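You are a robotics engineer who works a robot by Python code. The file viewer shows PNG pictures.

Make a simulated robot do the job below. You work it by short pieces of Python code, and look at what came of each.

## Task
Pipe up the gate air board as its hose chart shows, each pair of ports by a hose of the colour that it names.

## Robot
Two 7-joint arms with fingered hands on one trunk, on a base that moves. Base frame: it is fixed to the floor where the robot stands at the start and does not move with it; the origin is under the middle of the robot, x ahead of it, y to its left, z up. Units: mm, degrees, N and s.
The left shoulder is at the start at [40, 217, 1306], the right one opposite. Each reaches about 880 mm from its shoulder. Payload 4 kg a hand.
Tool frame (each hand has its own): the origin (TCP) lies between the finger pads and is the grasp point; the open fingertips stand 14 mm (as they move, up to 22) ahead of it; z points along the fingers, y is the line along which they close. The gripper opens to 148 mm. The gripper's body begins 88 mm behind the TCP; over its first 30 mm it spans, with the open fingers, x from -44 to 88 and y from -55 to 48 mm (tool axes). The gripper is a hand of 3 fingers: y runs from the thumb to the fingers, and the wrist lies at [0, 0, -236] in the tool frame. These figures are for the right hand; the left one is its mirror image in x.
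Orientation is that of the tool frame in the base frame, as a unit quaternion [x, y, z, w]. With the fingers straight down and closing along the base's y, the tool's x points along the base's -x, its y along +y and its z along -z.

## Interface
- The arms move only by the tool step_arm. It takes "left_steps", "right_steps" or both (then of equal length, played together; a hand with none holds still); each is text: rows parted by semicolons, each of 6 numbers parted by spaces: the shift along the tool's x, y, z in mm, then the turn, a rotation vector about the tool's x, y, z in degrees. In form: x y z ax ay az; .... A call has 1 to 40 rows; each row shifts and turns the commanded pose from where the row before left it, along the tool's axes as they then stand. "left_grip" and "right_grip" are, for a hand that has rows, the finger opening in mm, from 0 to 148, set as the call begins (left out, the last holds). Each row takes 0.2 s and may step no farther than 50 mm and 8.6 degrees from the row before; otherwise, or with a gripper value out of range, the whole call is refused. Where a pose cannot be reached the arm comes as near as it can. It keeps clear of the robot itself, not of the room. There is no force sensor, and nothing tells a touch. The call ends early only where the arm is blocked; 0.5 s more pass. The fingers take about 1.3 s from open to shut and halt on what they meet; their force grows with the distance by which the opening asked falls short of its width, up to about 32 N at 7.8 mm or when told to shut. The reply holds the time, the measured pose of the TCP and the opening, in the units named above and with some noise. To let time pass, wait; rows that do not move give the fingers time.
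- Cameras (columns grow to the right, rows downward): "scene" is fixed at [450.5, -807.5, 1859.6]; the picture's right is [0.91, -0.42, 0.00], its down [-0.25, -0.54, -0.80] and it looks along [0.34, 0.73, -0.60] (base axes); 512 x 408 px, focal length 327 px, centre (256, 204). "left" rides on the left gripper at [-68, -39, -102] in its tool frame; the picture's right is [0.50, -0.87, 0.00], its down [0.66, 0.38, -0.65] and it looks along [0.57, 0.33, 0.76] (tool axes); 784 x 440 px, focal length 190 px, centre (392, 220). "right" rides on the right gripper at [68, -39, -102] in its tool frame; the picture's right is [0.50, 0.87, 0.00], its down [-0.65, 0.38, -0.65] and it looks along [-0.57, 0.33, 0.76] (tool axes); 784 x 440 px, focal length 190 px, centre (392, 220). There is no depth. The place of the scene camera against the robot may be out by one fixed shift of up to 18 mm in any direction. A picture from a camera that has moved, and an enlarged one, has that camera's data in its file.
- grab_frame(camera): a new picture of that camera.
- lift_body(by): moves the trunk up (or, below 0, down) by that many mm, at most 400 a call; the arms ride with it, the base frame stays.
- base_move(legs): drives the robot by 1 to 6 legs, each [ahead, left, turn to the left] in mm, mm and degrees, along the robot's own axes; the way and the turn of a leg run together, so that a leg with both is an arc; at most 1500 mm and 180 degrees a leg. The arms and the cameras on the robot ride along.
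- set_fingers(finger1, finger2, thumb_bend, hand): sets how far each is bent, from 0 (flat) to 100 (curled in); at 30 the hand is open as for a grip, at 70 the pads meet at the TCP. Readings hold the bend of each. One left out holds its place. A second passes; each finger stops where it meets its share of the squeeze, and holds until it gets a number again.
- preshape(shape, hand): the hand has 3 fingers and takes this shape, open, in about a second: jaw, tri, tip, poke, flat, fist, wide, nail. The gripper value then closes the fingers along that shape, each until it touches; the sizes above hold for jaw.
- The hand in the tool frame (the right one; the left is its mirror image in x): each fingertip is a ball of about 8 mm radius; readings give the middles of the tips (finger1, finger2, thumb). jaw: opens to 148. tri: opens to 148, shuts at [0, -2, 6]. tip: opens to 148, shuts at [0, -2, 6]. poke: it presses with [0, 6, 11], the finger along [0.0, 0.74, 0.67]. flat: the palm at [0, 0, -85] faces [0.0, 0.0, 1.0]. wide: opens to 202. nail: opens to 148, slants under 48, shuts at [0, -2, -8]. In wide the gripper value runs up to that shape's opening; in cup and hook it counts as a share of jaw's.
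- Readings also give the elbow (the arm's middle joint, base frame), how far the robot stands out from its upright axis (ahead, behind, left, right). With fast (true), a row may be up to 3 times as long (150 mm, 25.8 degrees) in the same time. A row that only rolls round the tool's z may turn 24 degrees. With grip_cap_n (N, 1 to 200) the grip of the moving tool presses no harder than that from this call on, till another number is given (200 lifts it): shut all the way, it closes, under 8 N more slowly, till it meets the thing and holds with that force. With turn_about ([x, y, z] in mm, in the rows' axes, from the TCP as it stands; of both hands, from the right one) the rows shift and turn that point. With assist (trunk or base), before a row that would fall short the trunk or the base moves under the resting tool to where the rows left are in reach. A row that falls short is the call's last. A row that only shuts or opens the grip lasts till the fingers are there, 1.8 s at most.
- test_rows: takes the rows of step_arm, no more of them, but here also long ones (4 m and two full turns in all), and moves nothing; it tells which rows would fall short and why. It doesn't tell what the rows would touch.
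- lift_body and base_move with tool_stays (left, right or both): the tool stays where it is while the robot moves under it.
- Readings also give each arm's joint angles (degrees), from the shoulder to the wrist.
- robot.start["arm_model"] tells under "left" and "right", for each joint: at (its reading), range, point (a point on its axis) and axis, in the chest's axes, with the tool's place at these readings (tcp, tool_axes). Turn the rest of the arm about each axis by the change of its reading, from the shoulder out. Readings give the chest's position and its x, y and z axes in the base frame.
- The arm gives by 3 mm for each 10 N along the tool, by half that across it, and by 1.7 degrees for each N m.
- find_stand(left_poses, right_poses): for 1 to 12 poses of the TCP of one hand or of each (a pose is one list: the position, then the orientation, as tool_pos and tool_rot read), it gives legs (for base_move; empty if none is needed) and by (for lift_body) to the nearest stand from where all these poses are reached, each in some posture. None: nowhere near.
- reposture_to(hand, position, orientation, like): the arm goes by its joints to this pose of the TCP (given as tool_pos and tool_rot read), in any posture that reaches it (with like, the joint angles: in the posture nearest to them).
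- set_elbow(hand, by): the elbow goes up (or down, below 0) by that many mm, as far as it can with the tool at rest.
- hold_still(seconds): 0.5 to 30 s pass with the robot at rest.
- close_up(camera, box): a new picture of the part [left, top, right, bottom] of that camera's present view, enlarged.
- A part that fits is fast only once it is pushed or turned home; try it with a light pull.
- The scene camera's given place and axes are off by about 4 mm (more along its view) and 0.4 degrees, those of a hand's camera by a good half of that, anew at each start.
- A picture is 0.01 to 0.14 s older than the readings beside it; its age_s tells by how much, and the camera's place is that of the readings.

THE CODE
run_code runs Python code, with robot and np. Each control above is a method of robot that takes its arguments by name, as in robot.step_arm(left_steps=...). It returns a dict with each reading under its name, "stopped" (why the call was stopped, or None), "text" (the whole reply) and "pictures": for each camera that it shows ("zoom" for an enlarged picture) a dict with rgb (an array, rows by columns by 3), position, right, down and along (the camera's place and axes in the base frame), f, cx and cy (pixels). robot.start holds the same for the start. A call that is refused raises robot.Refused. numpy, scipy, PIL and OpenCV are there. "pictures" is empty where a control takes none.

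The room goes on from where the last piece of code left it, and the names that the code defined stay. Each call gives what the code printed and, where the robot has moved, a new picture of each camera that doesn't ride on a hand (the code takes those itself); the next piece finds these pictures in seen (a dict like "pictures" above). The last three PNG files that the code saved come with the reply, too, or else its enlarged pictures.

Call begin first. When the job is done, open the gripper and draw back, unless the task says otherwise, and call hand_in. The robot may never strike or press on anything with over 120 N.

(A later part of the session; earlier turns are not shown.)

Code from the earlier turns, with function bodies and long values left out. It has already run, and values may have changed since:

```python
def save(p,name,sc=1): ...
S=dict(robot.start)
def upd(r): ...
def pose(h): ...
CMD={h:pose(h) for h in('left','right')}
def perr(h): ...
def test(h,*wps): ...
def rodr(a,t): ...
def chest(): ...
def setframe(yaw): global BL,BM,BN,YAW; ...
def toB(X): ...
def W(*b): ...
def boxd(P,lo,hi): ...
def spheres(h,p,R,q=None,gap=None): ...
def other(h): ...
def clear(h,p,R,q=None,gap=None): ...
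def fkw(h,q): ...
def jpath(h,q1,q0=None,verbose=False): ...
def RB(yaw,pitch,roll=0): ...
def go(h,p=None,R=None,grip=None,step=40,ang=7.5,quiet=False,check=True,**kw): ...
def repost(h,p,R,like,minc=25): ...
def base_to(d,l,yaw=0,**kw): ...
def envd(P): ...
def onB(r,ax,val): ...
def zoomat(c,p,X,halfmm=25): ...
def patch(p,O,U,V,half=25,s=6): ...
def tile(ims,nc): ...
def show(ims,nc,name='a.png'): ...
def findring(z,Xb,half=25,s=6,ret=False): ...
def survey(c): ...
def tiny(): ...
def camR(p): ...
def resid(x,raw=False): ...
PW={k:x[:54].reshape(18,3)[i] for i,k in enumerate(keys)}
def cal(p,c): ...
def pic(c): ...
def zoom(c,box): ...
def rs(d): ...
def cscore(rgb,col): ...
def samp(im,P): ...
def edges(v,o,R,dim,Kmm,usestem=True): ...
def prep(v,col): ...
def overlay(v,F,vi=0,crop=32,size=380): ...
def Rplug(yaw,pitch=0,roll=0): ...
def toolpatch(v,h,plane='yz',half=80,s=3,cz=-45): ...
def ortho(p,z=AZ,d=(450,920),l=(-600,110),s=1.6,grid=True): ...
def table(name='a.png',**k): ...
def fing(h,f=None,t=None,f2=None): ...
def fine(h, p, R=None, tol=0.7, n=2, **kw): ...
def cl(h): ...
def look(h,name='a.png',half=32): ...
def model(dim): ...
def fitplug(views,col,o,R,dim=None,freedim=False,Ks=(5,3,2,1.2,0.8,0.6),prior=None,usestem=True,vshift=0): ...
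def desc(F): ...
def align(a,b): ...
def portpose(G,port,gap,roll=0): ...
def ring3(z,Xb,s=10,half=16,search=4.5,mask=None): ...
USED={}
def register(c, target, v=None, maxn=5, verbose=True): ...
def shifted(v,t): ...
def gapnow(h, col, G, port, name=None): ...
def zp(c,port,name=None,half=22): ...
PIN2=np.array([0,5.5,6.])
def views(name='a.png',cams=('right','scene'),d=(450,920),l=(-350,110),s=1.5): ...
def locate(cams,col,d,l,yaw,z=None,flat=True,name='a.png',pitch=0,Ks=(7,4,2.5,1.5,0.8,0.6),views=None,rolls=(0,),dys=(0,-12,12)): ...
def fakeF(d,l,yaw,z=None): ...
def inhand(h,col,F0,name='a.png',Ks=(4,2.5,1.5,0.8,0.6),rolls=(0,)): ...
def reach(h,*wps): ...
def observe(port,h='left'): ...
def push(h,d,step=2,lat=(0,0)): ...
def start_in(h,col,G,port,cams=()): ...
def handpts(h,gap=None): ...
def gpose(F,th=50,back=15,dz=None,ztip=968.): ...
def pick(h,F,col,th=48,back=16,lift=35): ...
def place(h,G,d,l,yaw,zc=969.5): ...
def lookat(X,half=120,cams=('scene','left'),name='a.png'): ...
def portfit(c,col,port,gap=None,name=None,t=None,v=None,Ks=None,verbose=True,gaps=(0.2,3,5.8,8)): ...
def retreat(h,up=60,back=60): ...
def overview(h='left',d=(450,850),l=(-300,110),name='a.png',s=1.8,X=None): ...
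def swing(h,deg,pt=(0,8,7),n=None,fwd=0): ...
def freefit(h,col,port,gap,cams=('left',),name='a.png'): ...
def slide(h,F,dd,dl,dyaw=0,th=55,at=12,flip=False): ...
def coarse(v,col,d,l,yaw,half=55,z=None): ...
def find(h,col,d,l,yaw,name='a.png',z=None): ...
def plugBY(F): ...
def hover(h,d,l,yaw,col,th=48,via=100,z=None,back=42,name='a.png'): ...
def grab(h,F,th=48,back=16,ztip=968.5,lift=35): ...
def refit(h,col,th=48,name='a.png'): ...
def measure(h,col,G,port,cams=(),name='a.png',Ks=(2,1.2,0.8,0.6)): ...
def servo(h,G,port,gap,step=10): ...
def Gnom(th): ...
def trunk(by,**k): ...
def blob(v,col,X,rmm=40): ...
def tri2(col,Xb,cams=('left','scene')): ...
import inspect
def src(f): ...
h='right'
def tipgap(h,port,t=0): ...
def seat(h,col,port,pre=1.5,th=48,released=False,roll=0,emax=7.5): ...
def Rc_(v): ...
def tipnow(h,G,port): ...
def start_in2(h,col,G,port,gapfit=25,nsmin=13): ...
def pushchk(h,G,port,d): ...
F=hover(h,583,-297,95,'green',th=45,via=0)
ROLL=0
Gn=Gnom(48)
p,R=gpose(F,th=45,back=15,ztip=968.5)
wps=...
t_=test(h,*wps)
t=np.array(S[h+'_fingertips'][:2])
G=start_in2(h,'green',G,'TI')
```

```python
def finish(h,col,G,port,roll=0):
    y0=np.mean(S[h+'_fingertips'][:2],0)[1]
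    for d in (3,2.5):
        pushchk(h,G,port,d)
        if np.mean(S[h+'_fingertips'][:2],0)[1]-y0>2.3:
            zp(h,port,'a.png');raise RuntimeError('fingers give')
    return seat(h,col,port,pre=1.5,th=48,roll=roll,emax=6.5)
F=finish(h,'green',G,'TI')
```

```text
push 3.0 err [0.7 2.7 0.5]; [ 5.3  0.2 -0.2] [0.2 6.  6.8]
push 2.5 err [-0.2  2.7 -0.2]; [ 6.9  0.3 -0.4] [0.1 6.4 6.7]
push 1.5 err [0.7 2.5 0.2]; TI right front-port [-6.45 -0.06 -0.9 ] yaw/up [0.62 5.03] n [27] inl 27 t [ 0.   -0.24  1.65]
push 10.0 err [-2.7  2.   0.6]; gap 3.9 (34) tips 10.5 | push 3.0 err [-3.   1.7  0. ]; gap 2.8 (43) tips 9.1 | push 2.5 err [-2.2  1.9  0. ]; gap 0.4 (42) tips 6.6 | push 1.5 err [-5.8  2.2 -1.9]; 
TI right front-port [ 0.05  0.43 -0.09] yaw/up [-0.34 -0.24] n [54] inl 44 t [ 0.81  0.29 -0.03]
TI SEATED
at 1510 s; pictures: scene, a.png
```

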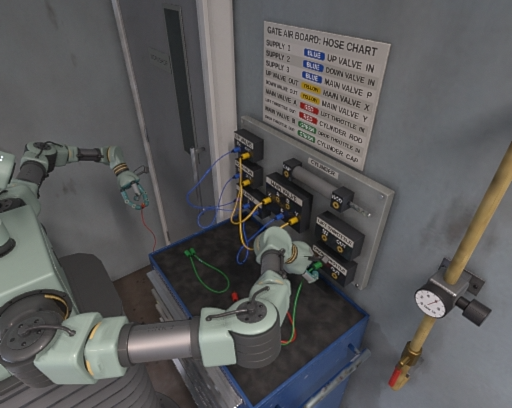

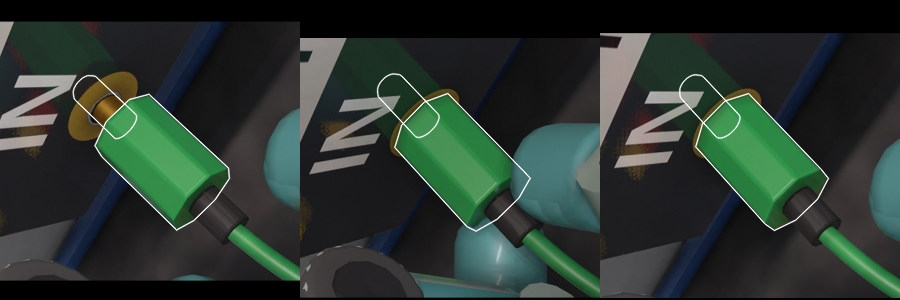

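```python
retreat(h,up=70,back=60)
go(h,W(620,-400,1200),RB(55,48),quiet=True);go(h,W(540,-370,1110),RB(110,48),quiet=True)
overview(h,d=(440,720),l=(-480,-180),name='a.png',s=2.8);print(S[h+'_joint angles']);table('b.png')
```

```text
[92.1, 55.8, -99.9, 100.1, -71.7, 79.8, -100.0]
at 1517 s; pictures: scene, a.png, b.png
```

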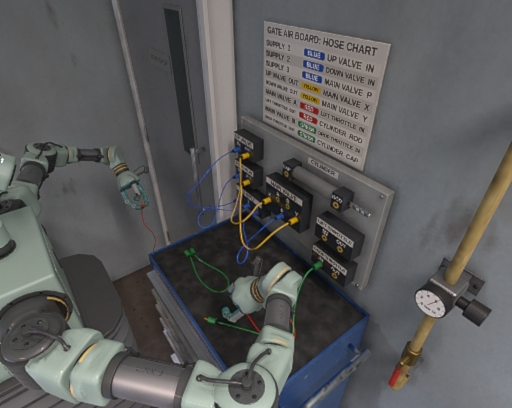

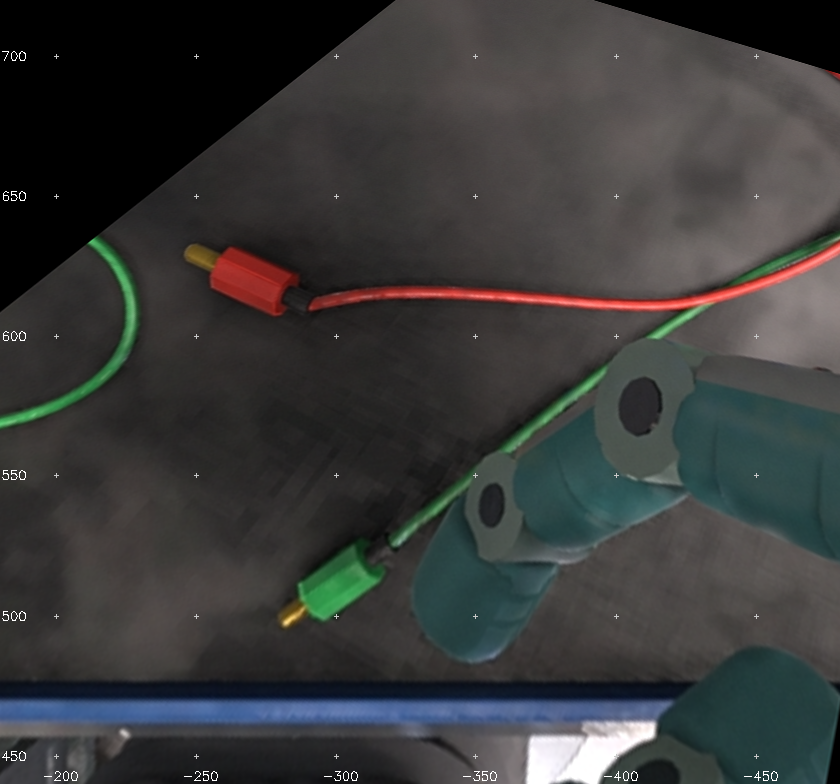

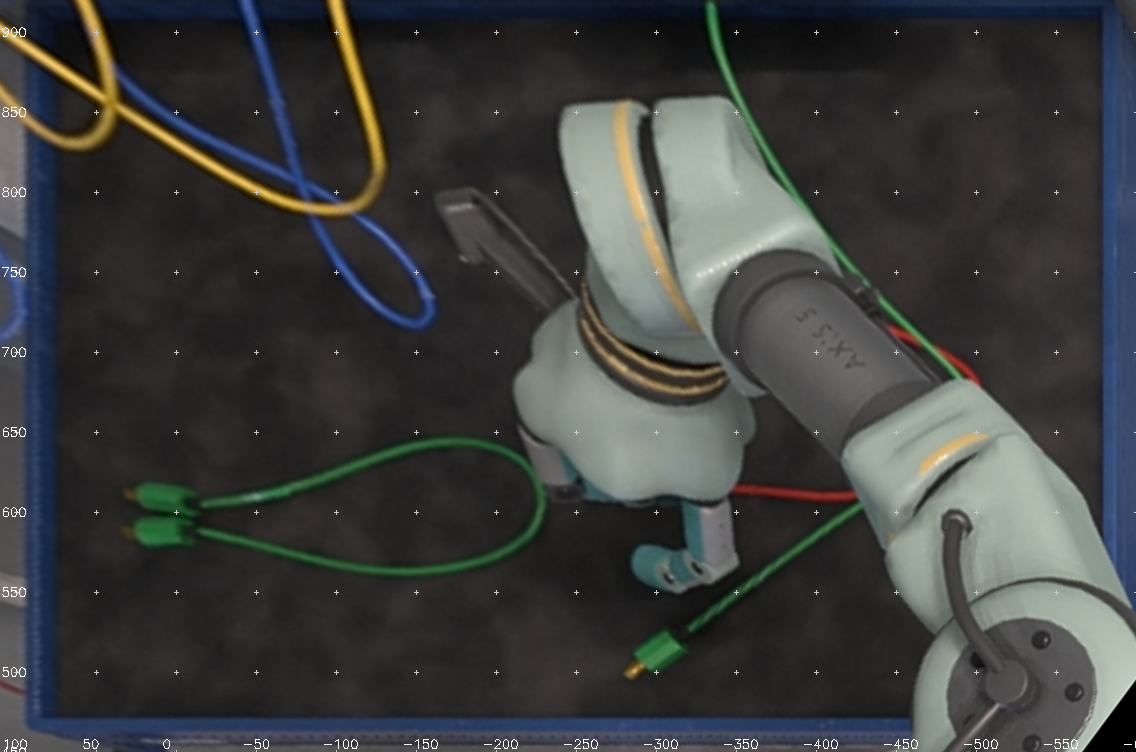

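```python
go(h,W(560,-500,1110),RB(80,55),quiet=True)
overview(h,d=(520,800),l=(-590,-300),name='a.png',s=3)
v=pic(h);save(zoomat(h,v,W(650,-480,975),90),'b.png');print(S[h+'_joint angles'])
```

```text
[97.6, 73.0, -103.0, 102.9, -79.9, 73.8, -79.6]
at 1519 s; pictures: scene, a.png, b.png
```

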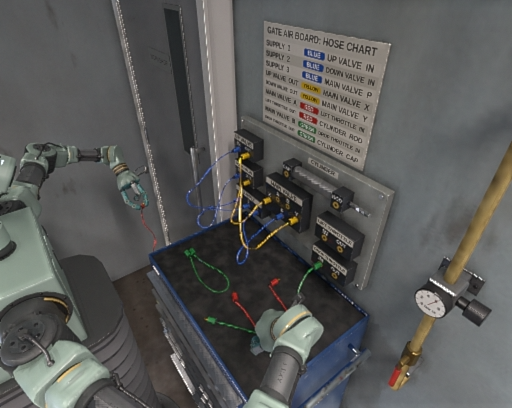

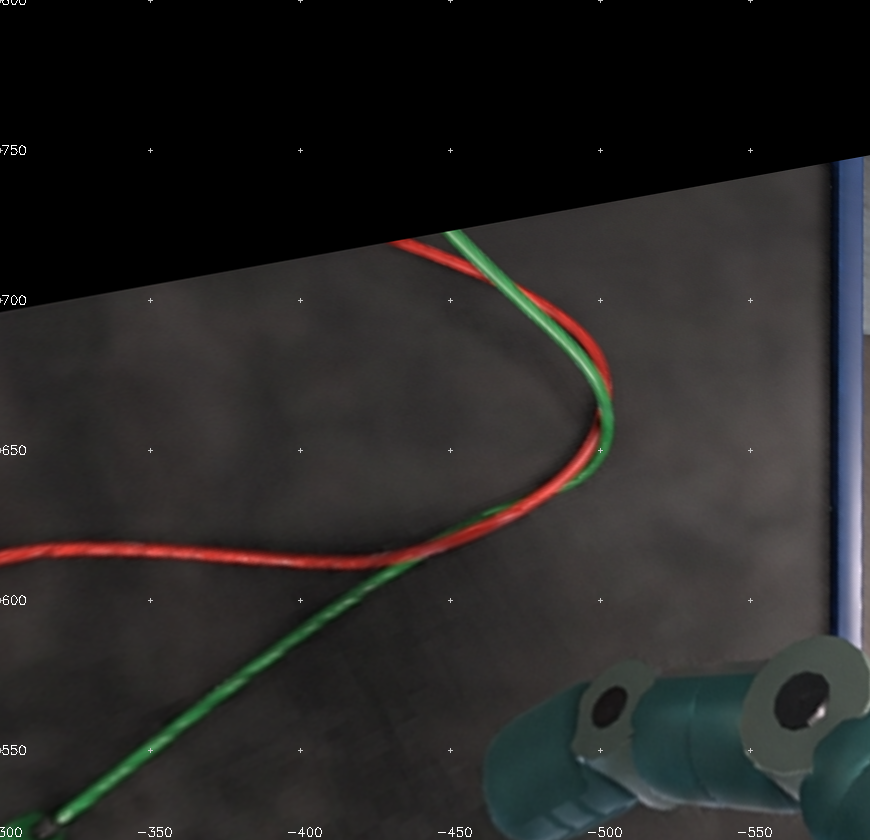

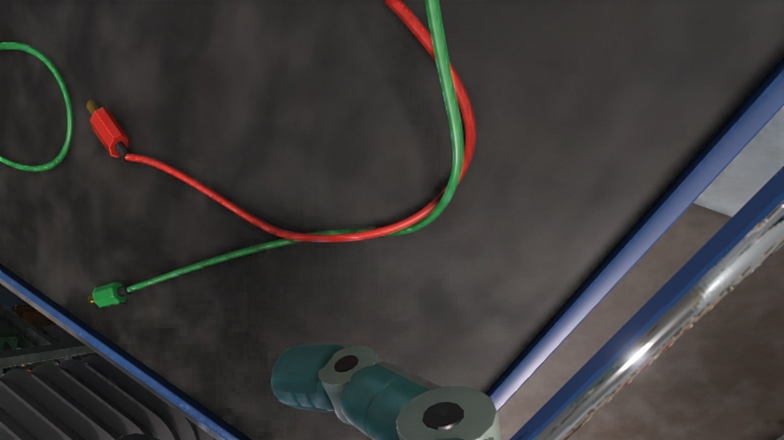

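```python
go(h,W(540,-370,1100),RB(115,48),quiet=True)
F=hover(h,506,-291,122,'green',th=45,via=0);assert F['rms']<0.15
G=pick(h,F,'green',th=45,back=15);print(S[h+'_fingertips'])
go(h,W(500,-340,1080),RB(115,45),step=20,quiet=True);go(h,W(510,-350,1200),RB(100,45),step=20,quiet=True)
table('b.png');save(pic(h),'c.png')
```

```text
coarse [ 503.8 -291.   124.8]
o=[ 505.18 -292.82  966.43] yaw=126.7 pitch=1.7 roll=0.4 n=[81] ns=[26] rms=0.07 med=0.05 inl 80
joints [79.8, 45.3, -101.3, 91.0, -71.8, 77.6, -114.4] clear [ 30.  53. 180. 220. 223. 596.]
at grasp [0.99 1.81 0.63] tips z [np.float64(969.3), np.float64(968.9)] pinch width 25.8 [-0.1  5.7  6.3]
inhand th=46.6 side=1.2 back=14.5 dx=-0.5 tips above axis=3.0 ot=[-0.32 -2.75 18.44] n=[41] ns=[30] inl=40 med=0.05
inhand th=46.6 side=1.1 back=14.5 dx=-0.5 tips above axis=3.0 ot=[-0.31 -2.76 18.45] n=[42] ns=[30] inl=41 med=0.05
[[12.8, 5.8, 6.3], [-13.0, 5.6, 6.3], [-0.8, 27.9, -38.3]]
at 1533 s; pictures: scene, a.png, b.png, c.png
```

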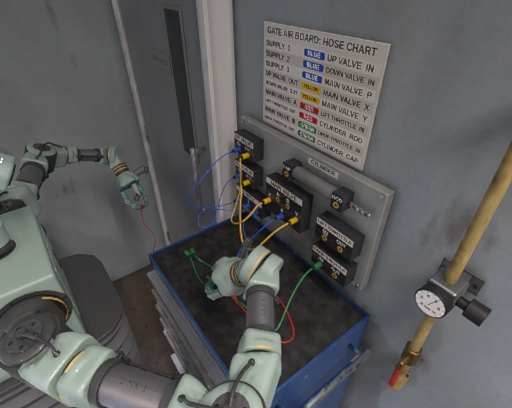

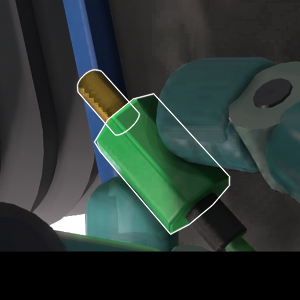

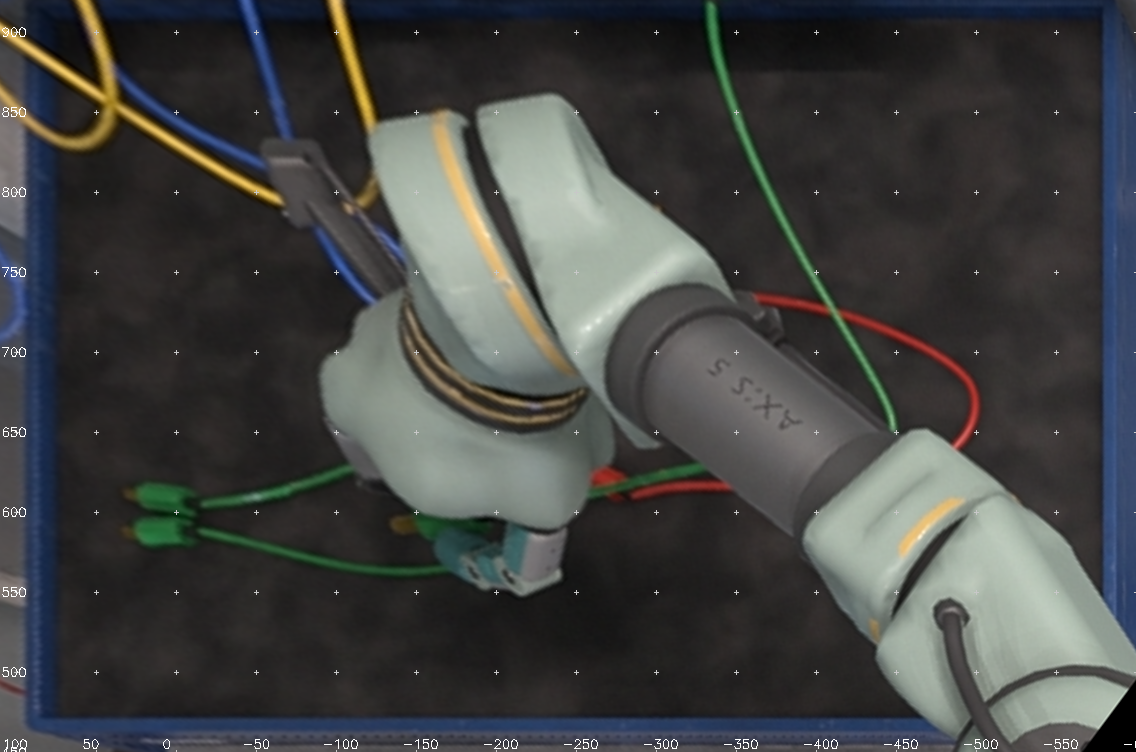

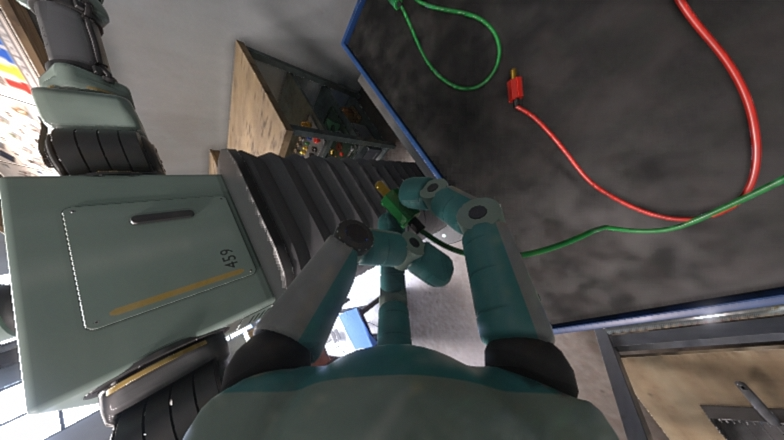

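```python
wps=[(W(580,-310,1250),RB(55,46)),(W(670,-270,1250),RB(8,46)),portpose(G,'B',90,0),portpose(G,'B',0,0)]
t_=test(h,*wps);print(t_[:300]);assert 'every row' in t_
for w in wps[:2]: go(h,*w,step=25,ang=6,quiet=True)
G=inhand(h,'green',G,rolls=(0,-12,12));t=np.array(S[h+'_fingertips'][:2]);print(np.linalg.norm(t[0]-t[1]),t)
go(h,*portpose(G,'B',90,0),step=20,quiet=True);save(pic(h),'c.png')
go(h,*portpose(G,'B',45,0),step=15,quiet=True);G=measure(h,'green',G,'B');print(S[h+'_joint angles'])
```

```text
every row is in reach
right fingertips at the last pose, as now bent (base frame): [[875.0, -80.0, 1234.0], [868.0, -54.0, 1234.0], [826.0, -78.0, 1250.0]]
inhand th=49.3 side=-0.3 back=14.5 dx=-0.4 tips above axis=2.7 ot=[ 0.01 -4.44 17.93] n=[41] ns=[29] inl=39 med=0.02
27.04902955745363 [[ 14.    4.    6.6]
 [-13.    5.6   6.3]]
tip-port [-29.87   3.55   0.14] (own [-29.87   3.55   0.14]) yaw 0.8 up 2.3 th 51.7 n [40] ns [30] med 0.06 t [ 1.1 -0.2  0.9]
[109.1, 18.2, -103.4, 84.3, -133.4, 81.8, 49.5]
at 1544 s; pictures: scene, c.png, a.png
```

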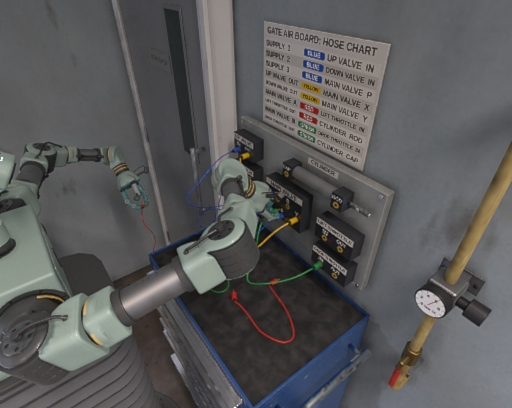

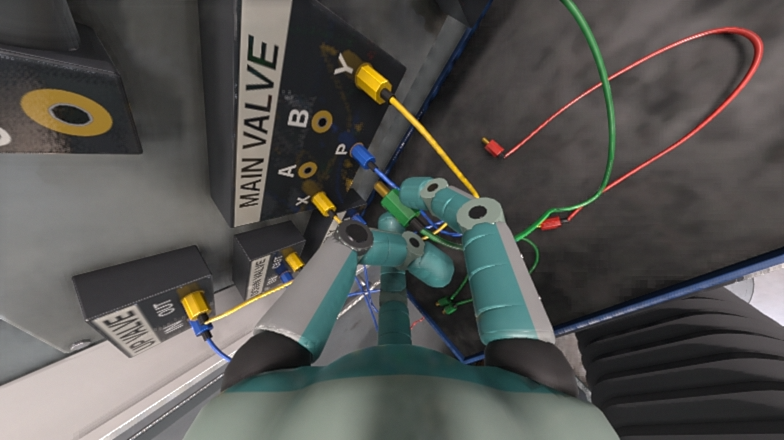

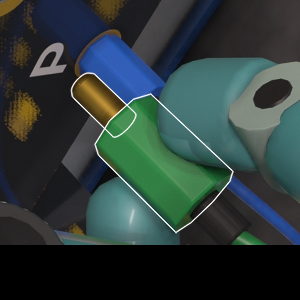

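```python
G=start_in2(h,'green',G,'B');print(cl(h))
```

```text
tip-port [-11.3   -0.43   1.19] (own [-11.3   -0.43   1.19]) yaw -0.3 up 0.2 th 51.5 n [40] ns [30] med 0.04 t [ 0.7 -0.5  1.3]
tip [-3.1 -0.2  0.6]
tip [-3.1 -0.1  0.8]
tip [-3.5  0.5 -0.8]
tip [-3.7 -0.4 -0.3]
push 7.2 err [0.5 3.4 0.6]; [ 2.5 -0.  -0.5] [0.3 4.9 5.8]
[265. 288.  17.  58. 306. 530.]
at 1551 s; pictures: scene, a.png
```

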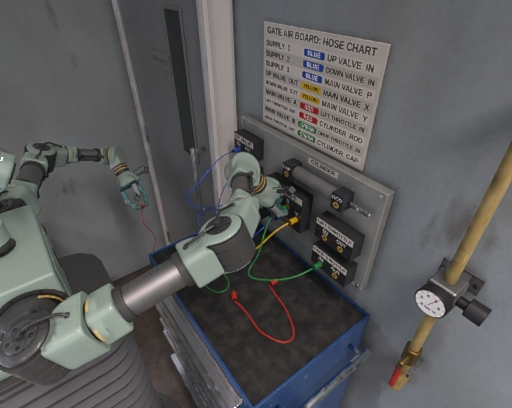

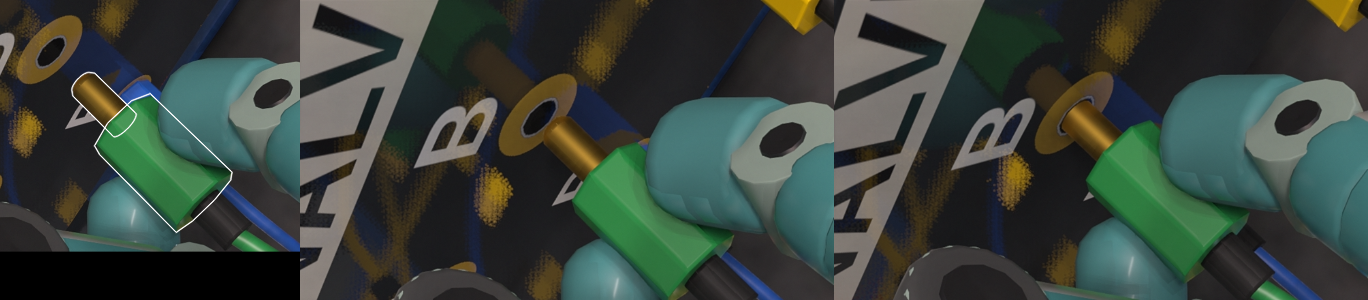

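```python
F=finish(h,'green',G,'B')
```

```text
push 3.0 err [0.5 3.8 1.2]; [4.9 0.1 0.6] [0.6 5.6 6. ]
push 2.5 err [-0.3  3.7 -0.6]; [8.2 0.5 0.1] [0.9 5.3 6. ]
push 1.5 err [ 1.   2.3 -0.1]; B right front-port [-6.21 -0.05 -0.34] yaw/up [0.16 2.57] n [29] inl 26 t [0.82 1.14 1.5 ]
push 10.0 err [-2.1  2.  -0.4]; gap 4.8 (26) tips 11.3 | push 3.0 err [-4.1  5.2 -3. ]; gap 4.4 (26) tips 12.4 | push 2.5 err [6.  1.5 1.3]; gap 4.8 (17) tips -4.9 | 
B right front-port [-6.96 -0.32 -0.09] yaw/up [1.17 1.67] n [37] inl 34 t [0.11 0.13 1.21]
B NOT SEATED
at 1569 s; pictures: scene, a.png
```

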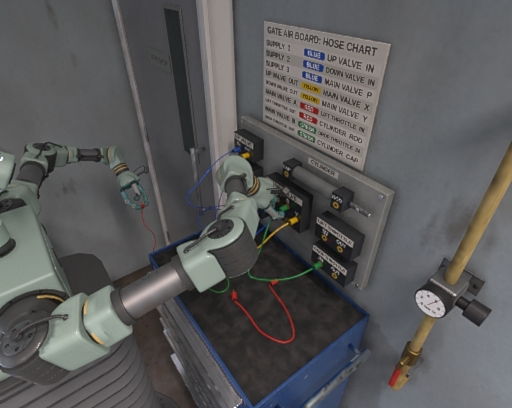

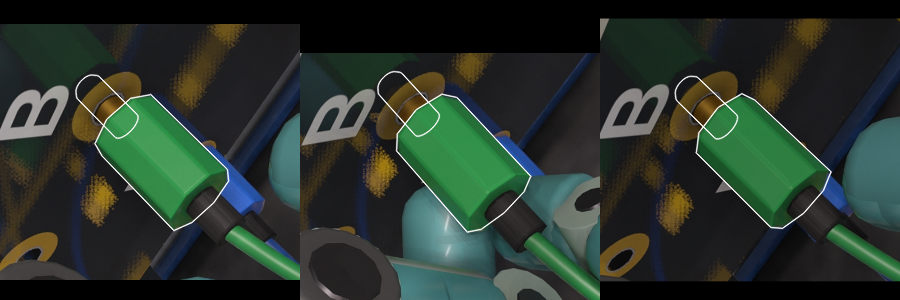

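```python
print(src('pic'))
def tipsB(h,port):
    v=pic(h);t=register(h,port,v,verbose=False)[0];p,R=pose(h)
    c=np.mean([p+R@x for x in S[h+'_fingertips'][:2]],0)+t
    return toB(c-PW[port])+[24.1,0,0],v,t
def seat(h,col,port,pre=1.5,th=48,released=False,roll=0,emax=7.5,dz=0.8):
    ims=[];up=rodr(BN,np.radians(roll))@[0,0,1]
    if not released:
        if pre: push(h,pre)
        r=upd(robot.set_fingers(hand=h,finger1=61,finger2=61))
    R=rodr(BN,np.radians(roll))@RB(0,th);p=PW[port]-(6.5+35)*BN-R@PIN2
    if not released: go(h,CMD[h][0]-10*BN,step=10,quiet=True)
    go(h,p,R,step=8,quiet=True)
    F=portfit(h,col,port);ims.append(F['im'])
    if F['gap'] is None or F['gap']>9.5 or F['inl']<15:
        show(ims,1);raise RuntimeError('plug not at seal')
    t0=F['t'];p=PW[port]-(F['gap']+34.5)*BN-R@PIN2-F['t']+dz*up;go(h,p-perr(h)[0],R,quiet=True)
    upd(robot.set_fingers(hand=h,finger1=69,finger2=69));g=F['gap'];e0=toB(perr(h)[0])[0];tgt=toB(dz*up)
    c,v,t=tipsB(h,port);print('tips',c.round(1))
    for d in (5,4,3,2.5,2,2,2,2):
        e=push(h,d,step=2.5,lat=np.clip(0.6*(tgt-c)[1:],-1.5,1.5));c,v,t=tipsB(h,port);F=portfit(h,col,port,verbose=False,gaps=(0.2,2.5,5.2),v=v,t=t);tg=-c[0]
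        if F['gap'] is not None: g=F['gap']
        print(f'gap {g:.1f} ({F.get("inl")}) tips',c.round(1))
        ok=-0.6<g<0.6 and tg<8 and col!='yellow' and F['inl']>22
        if ok or e[0]-e0<-emax or tg<3.5: break
    ims.append(F['im'])
    if ok and e[0]-e0>-4.5 and tg>3.5: push(h,1.5)
    print()
    if tg>3.5: go(h,CMD[h][0]-9*BN,step=5,quiet=True,check=False)
    upd(robot.set_fingers(hand=h,finger1=61,finger2=61))
    go(h,PW[port]-43*BN-R@PIN2+10*up,quiet=True,step=6)
    F=portfit(h,col,port,gaps=(0.2,2.5,5.2));ims.append(F['im']);show(ims,3)
    if F['gap'] is not None and F['gap']<0.9: USED[port]=col;print(port,'SEATED')
    else: print(port,'NOT SEATED')
    return F
F=seat(h,'green','B',released=True)
```

```text
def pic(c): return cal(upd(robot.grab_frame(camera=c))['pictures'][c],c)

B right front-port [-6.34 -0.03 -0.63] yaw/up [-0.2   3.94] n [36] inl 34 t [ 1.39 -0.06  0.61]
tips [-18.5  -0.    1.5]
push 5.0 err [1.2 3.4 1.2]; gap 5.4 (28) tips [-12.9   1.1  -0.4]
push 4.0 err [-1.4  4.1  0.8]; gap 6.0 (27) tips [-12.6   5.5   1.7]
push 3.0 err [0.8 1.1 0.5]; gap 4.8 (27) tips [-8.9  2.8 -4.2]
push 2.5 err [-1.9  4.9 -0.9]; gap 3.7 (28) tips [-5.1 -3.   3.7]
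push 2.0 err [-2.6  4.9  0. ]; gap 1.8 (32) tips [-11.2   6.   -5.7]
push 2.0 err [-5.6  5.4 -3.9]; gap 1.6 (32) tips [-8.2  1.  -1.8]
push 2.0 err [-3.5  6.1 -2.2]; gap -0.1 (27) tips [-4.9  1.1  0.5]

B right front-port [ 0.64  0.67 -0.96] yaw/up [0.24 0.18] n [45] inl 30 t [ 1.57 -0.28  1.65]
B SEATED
at 1584 s; pictures: scene, a.png
```

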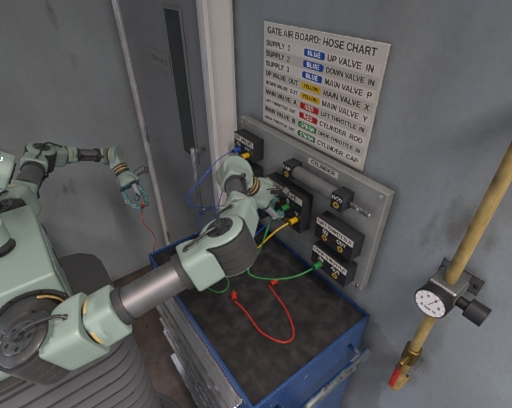

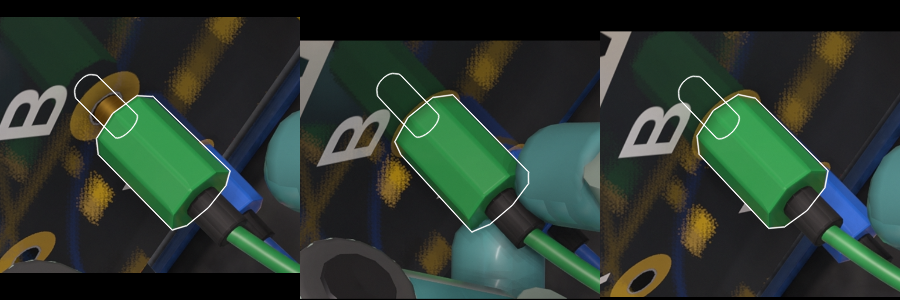

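```python
retreat(h,up=80,back=60)
go(h,W(600,-380,1330),RB(40,50),quiet=True);go(h,W(540,-470,1230),RB(65,48),quiet=True)
overview(h,d=(500,880),l=(-560,-150),name='a.png',s=2.2);save(pic(h),'c.png');lookat((700,-330,1030),half=230,cams=('scene',),name='b.png')
```

```text
at 1590 s; pictures: scene, a.png, c.png, b.png
```

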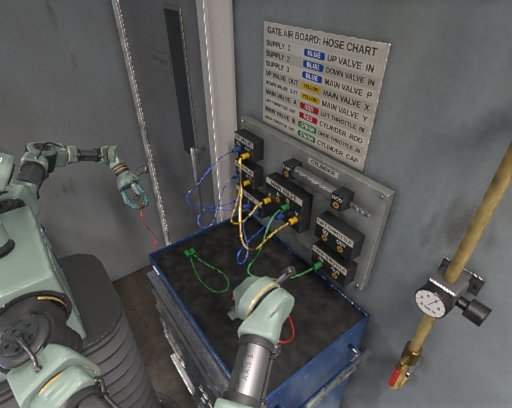

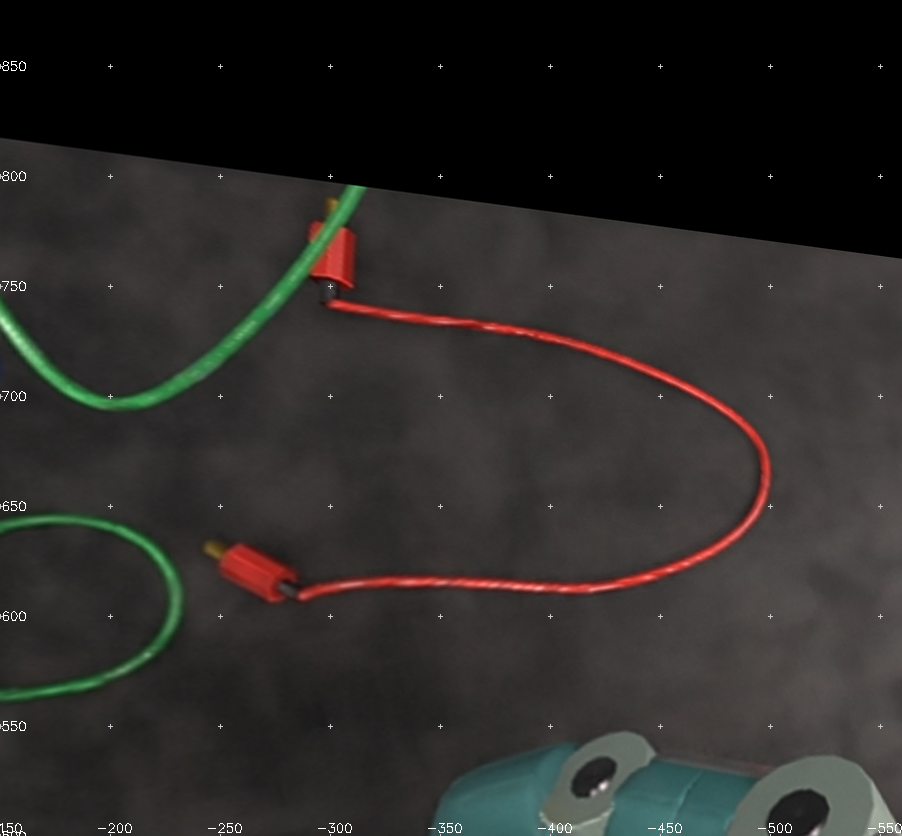

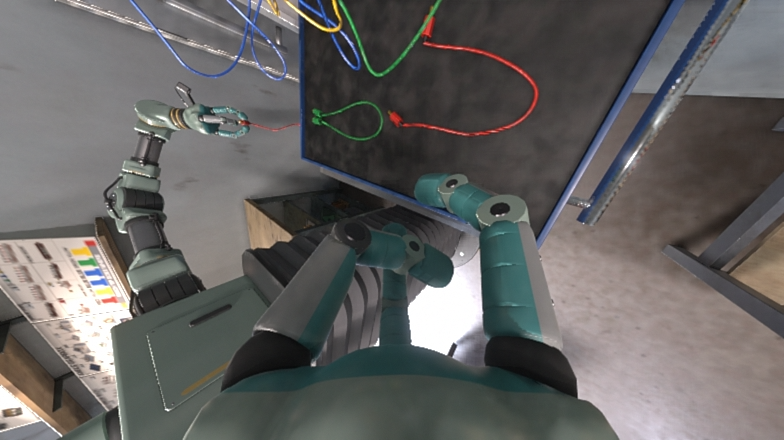

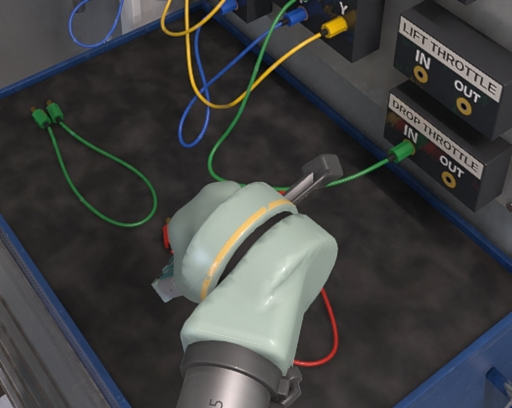

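```python
def seatfix():
    pass
s_=inspect.getsource(seat).replace('np.clip(0.6*(tgt-c)[1:],-1.5,1.5)','np.clip(0.3*(tgt-c)[1:],-0.6,0.6)')
exec(s_)
go(h,W(570,-340,1080),RB(62,46),quiet=True)
F=hover(h,626,-254,62,'red',th=44,via=0);print(plugBY(F));save(pic(h),'c.png')
p,R=gpose(F,th=43,back=15,ztip=968.5)
wps2=[(p,R),(W(540,-330,1020),RB(70,43)),(W(450,-450,1150),RB(85,40)),(W(420,-480,1380),RB(85,30)),(W(560,-330,1540),RB(40,24)),(W(570,-200,1540),RB(10,24))]
print(test(h,*wps2)[:400]);print([clear(h,*w).round() for w in wps2])
```

```text
coarse [ 628.2 -254.    59.4]
o=[ 626.8  -256.17  965.76] yaw=61.8 pitch=1.2 roll=0.1 n=[80] ns=[28] rms=0.06 med=0.03 inl 78
joints [76.1, 51.1, -100.7, 112.8, -120.2, 32.5, -1.8] clear [ 28.  51. 185. 225. 302. 568.]
(np.float64(626.8037921318254), np.float64(-256.1746484840733), np.float64(61.80941437813139))
every row is in reach
right fingertips at the last pose, as now bent (base frame): [[609.0, -91.0, 1527.0], [593.0, -51.0, 1527.0], [558.0, -89.0, 1530.0]]
[array([  1.,  24., 174., 214., 312., 549.]), array([ 40.,  63., 244., 284., 312., 606.]), array([170., 192., 317., 357., 303., 651.]), array([400., 422., 357., 389., 311., 643.]), array([559., 582., 294., 307., 330., 573.]), array([559., 582., 293., 306., 473., 451.])]
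at 1594 s; pictures: scene, a.png, c.png
```

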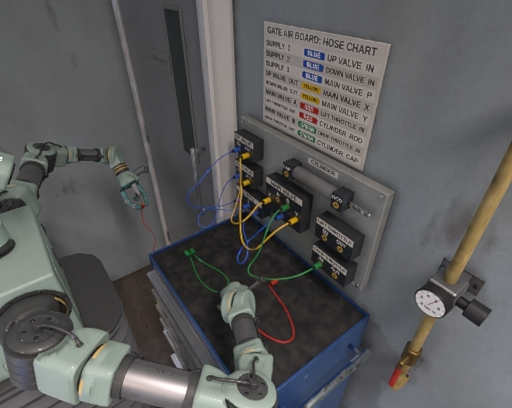

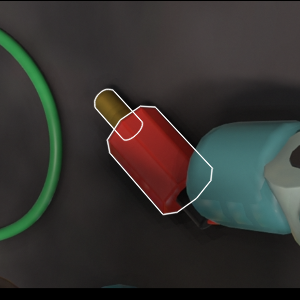

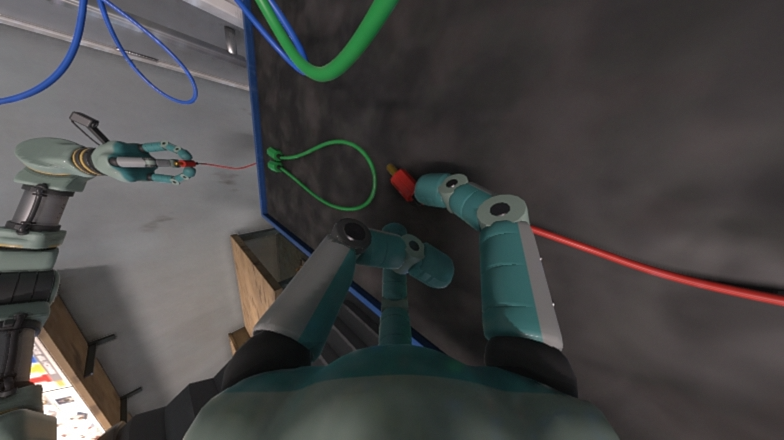

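```python
G=pick(h,F,'red',th=43,back=15);print(S[h+'_fingertips'])
for w in wps2[1:4]: go(h,*w,step=35,quiet=True)
table('b.png');save(pic(h),'c.png')
```

```text
at grasp [-0.23  0.73  1.09] tips z [np.float64(968.0), np.float64(968.3)] pinch width 27.3 [-0.15  5.1   6.  ]
inhand th=44.5 side=-1.1 back=13.6 dx=0.4 tips above axis=2.8 ot=[-0.02 -2.5  17.68] n=[52] ns=[28] inl=51 med=0.02
[[13.5, 4.4, 6.4], [-13.8, 5.8, 5.6], [0.2, 28.7, -39.5]]
at 1606 s; pictures: scene, a.png, b.png, c.png
```

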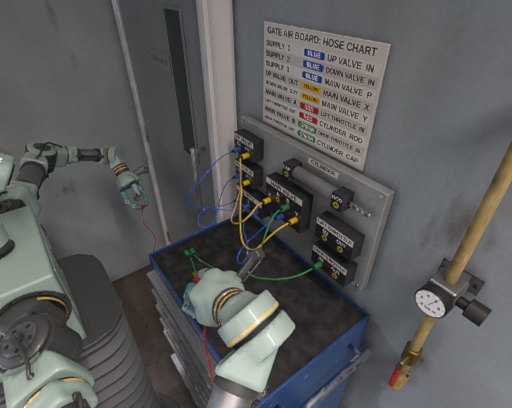

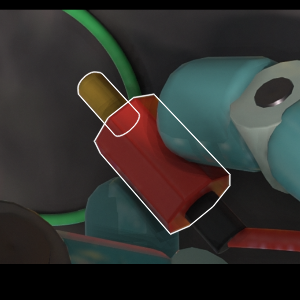

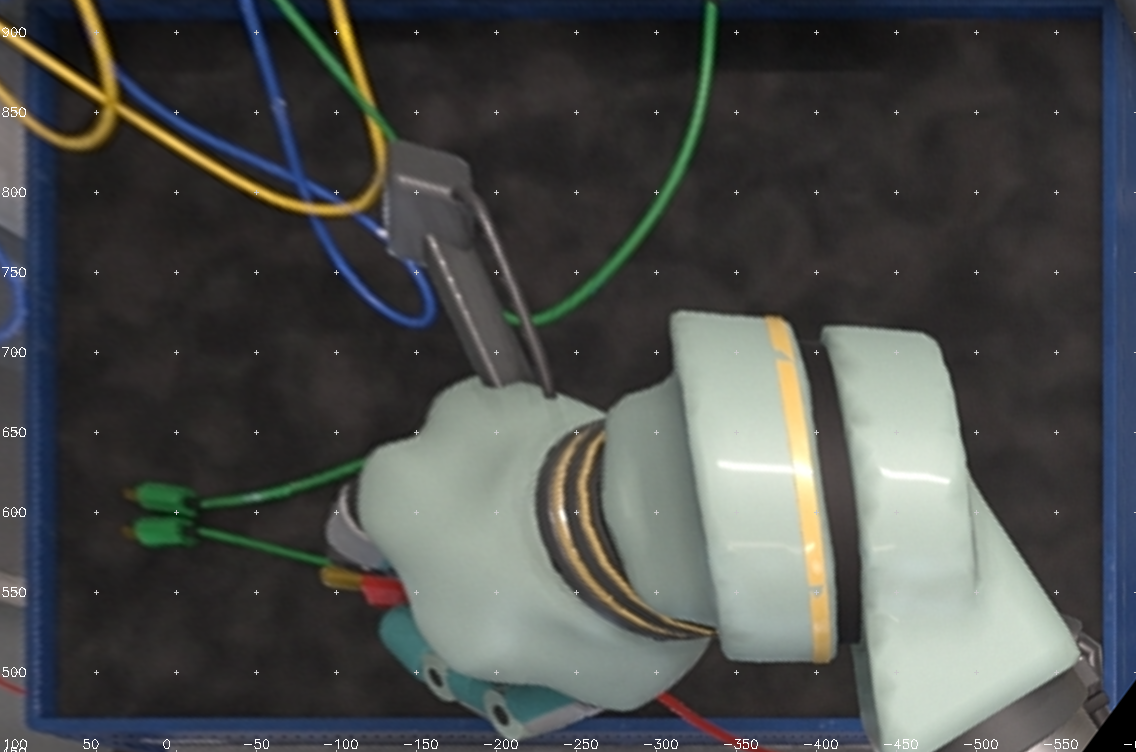

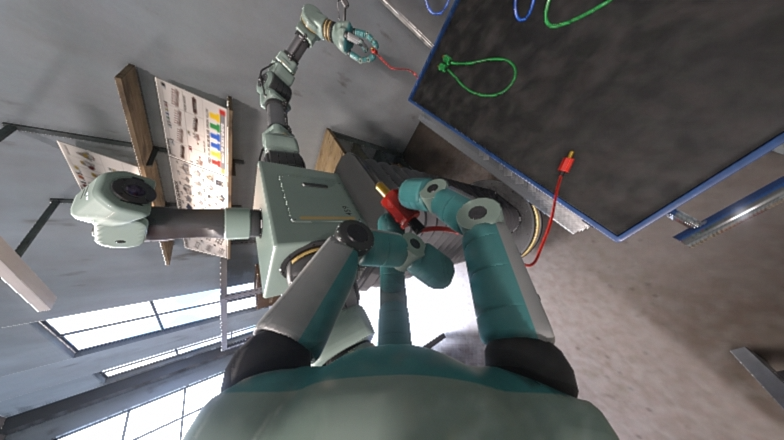

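```python
go(h,W(540,-420,1520),RB(60,24),step=35,quiet=True)
go(h,W(565,-200,1520),RB(15,24),step=25,quiet=True);robot.hold_still(seconds=1.0)
table('b.png');save(pic(h),'c.png')
```

```text
at 1615 s; pictures: scene, b.png, c.png
```

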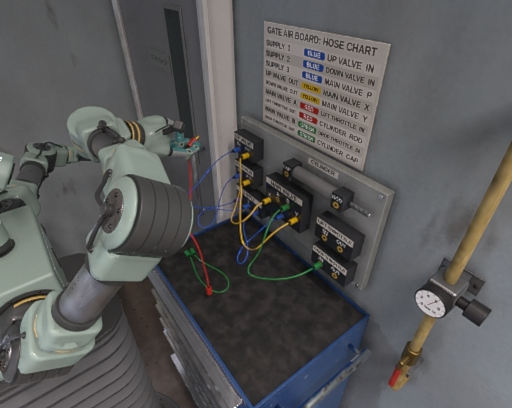

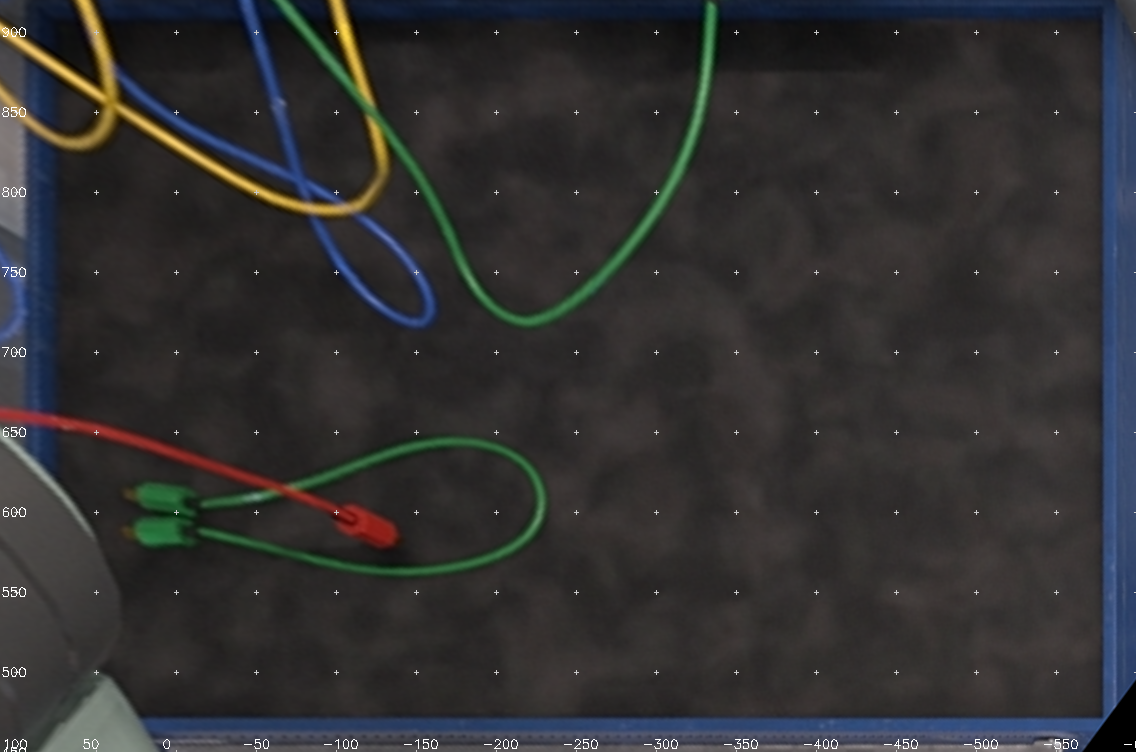

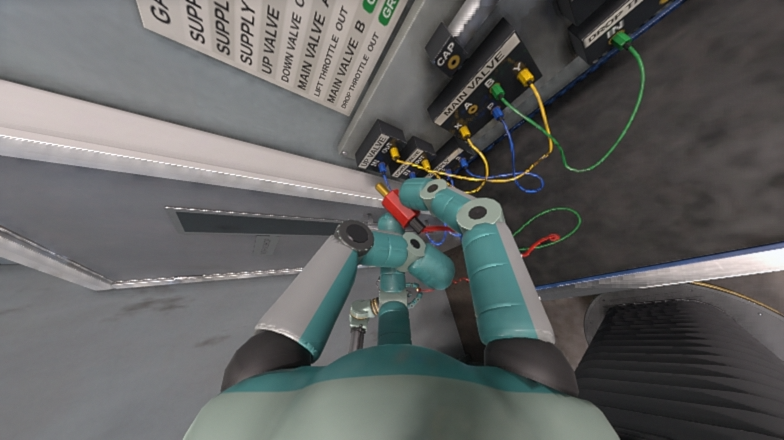

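```python
go(h,W(555,-285,1505),RB(15,24),step=10,quiet=True);robot.hold_still(seconds=0.8)
go(h,W(555,-290,1462),RB(12,24),step=10,quiet=True)
table('b.png')
go(h,W(555,-390,1410),RB(10,28),step=18,quiet=True)
go(h,W(580,-480,1300),RB(5,40),step=24,quiet=True)
G=refit(h,'red',47);ROLL=0
go(h,W(680,-460,1240),RB(0,46),step=24,quiet=True)
go(h,*portpose(G,'LI',90),step=20);table('c.png');print(S[h+'_joint angles'])
```

```text
inhand th=47.4 side=-1.6 back=13.7 dx=-2.4 tips above axis=4.7 ot=[-2.9  -1.77 18.67] n=[50] ns=[29] inl=49 med=0.04
right at [ 821.5 -247.9 1225.7] err [ 3.24  3.75 -0.89] [0.19 0.07 0.09] gap 37.7
[113.5, 43.5, -110.3, 104.5, -136.0, 74.8, 50.6]
at 1635 s; pictures: scene, b.png, a.png, c.png
```

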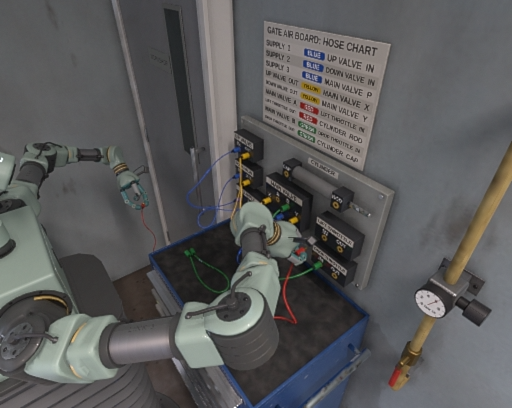

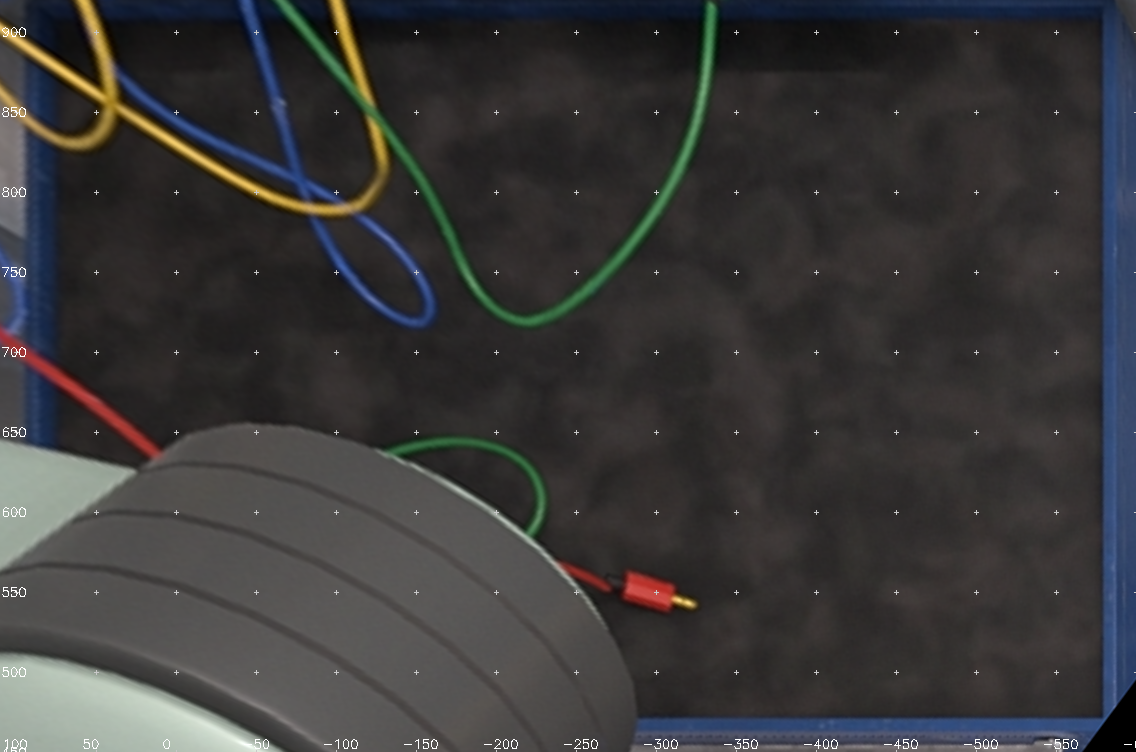

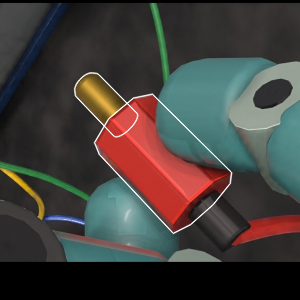

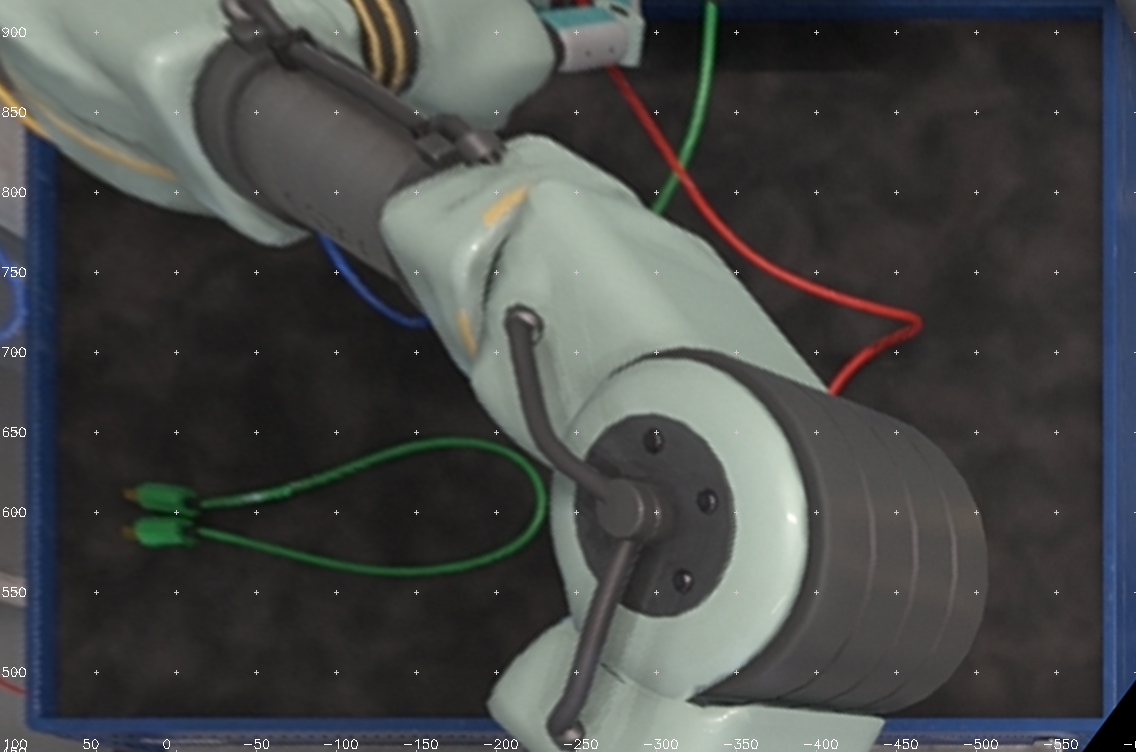

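```python
save(pic(h),'a.png');v=pic('left');z=zoomat('left',v,W(560,-330,970),150)
if z is not None: save(z,'b.png')
```

```text
at 1635 s; pictures: a.png, b.png
```

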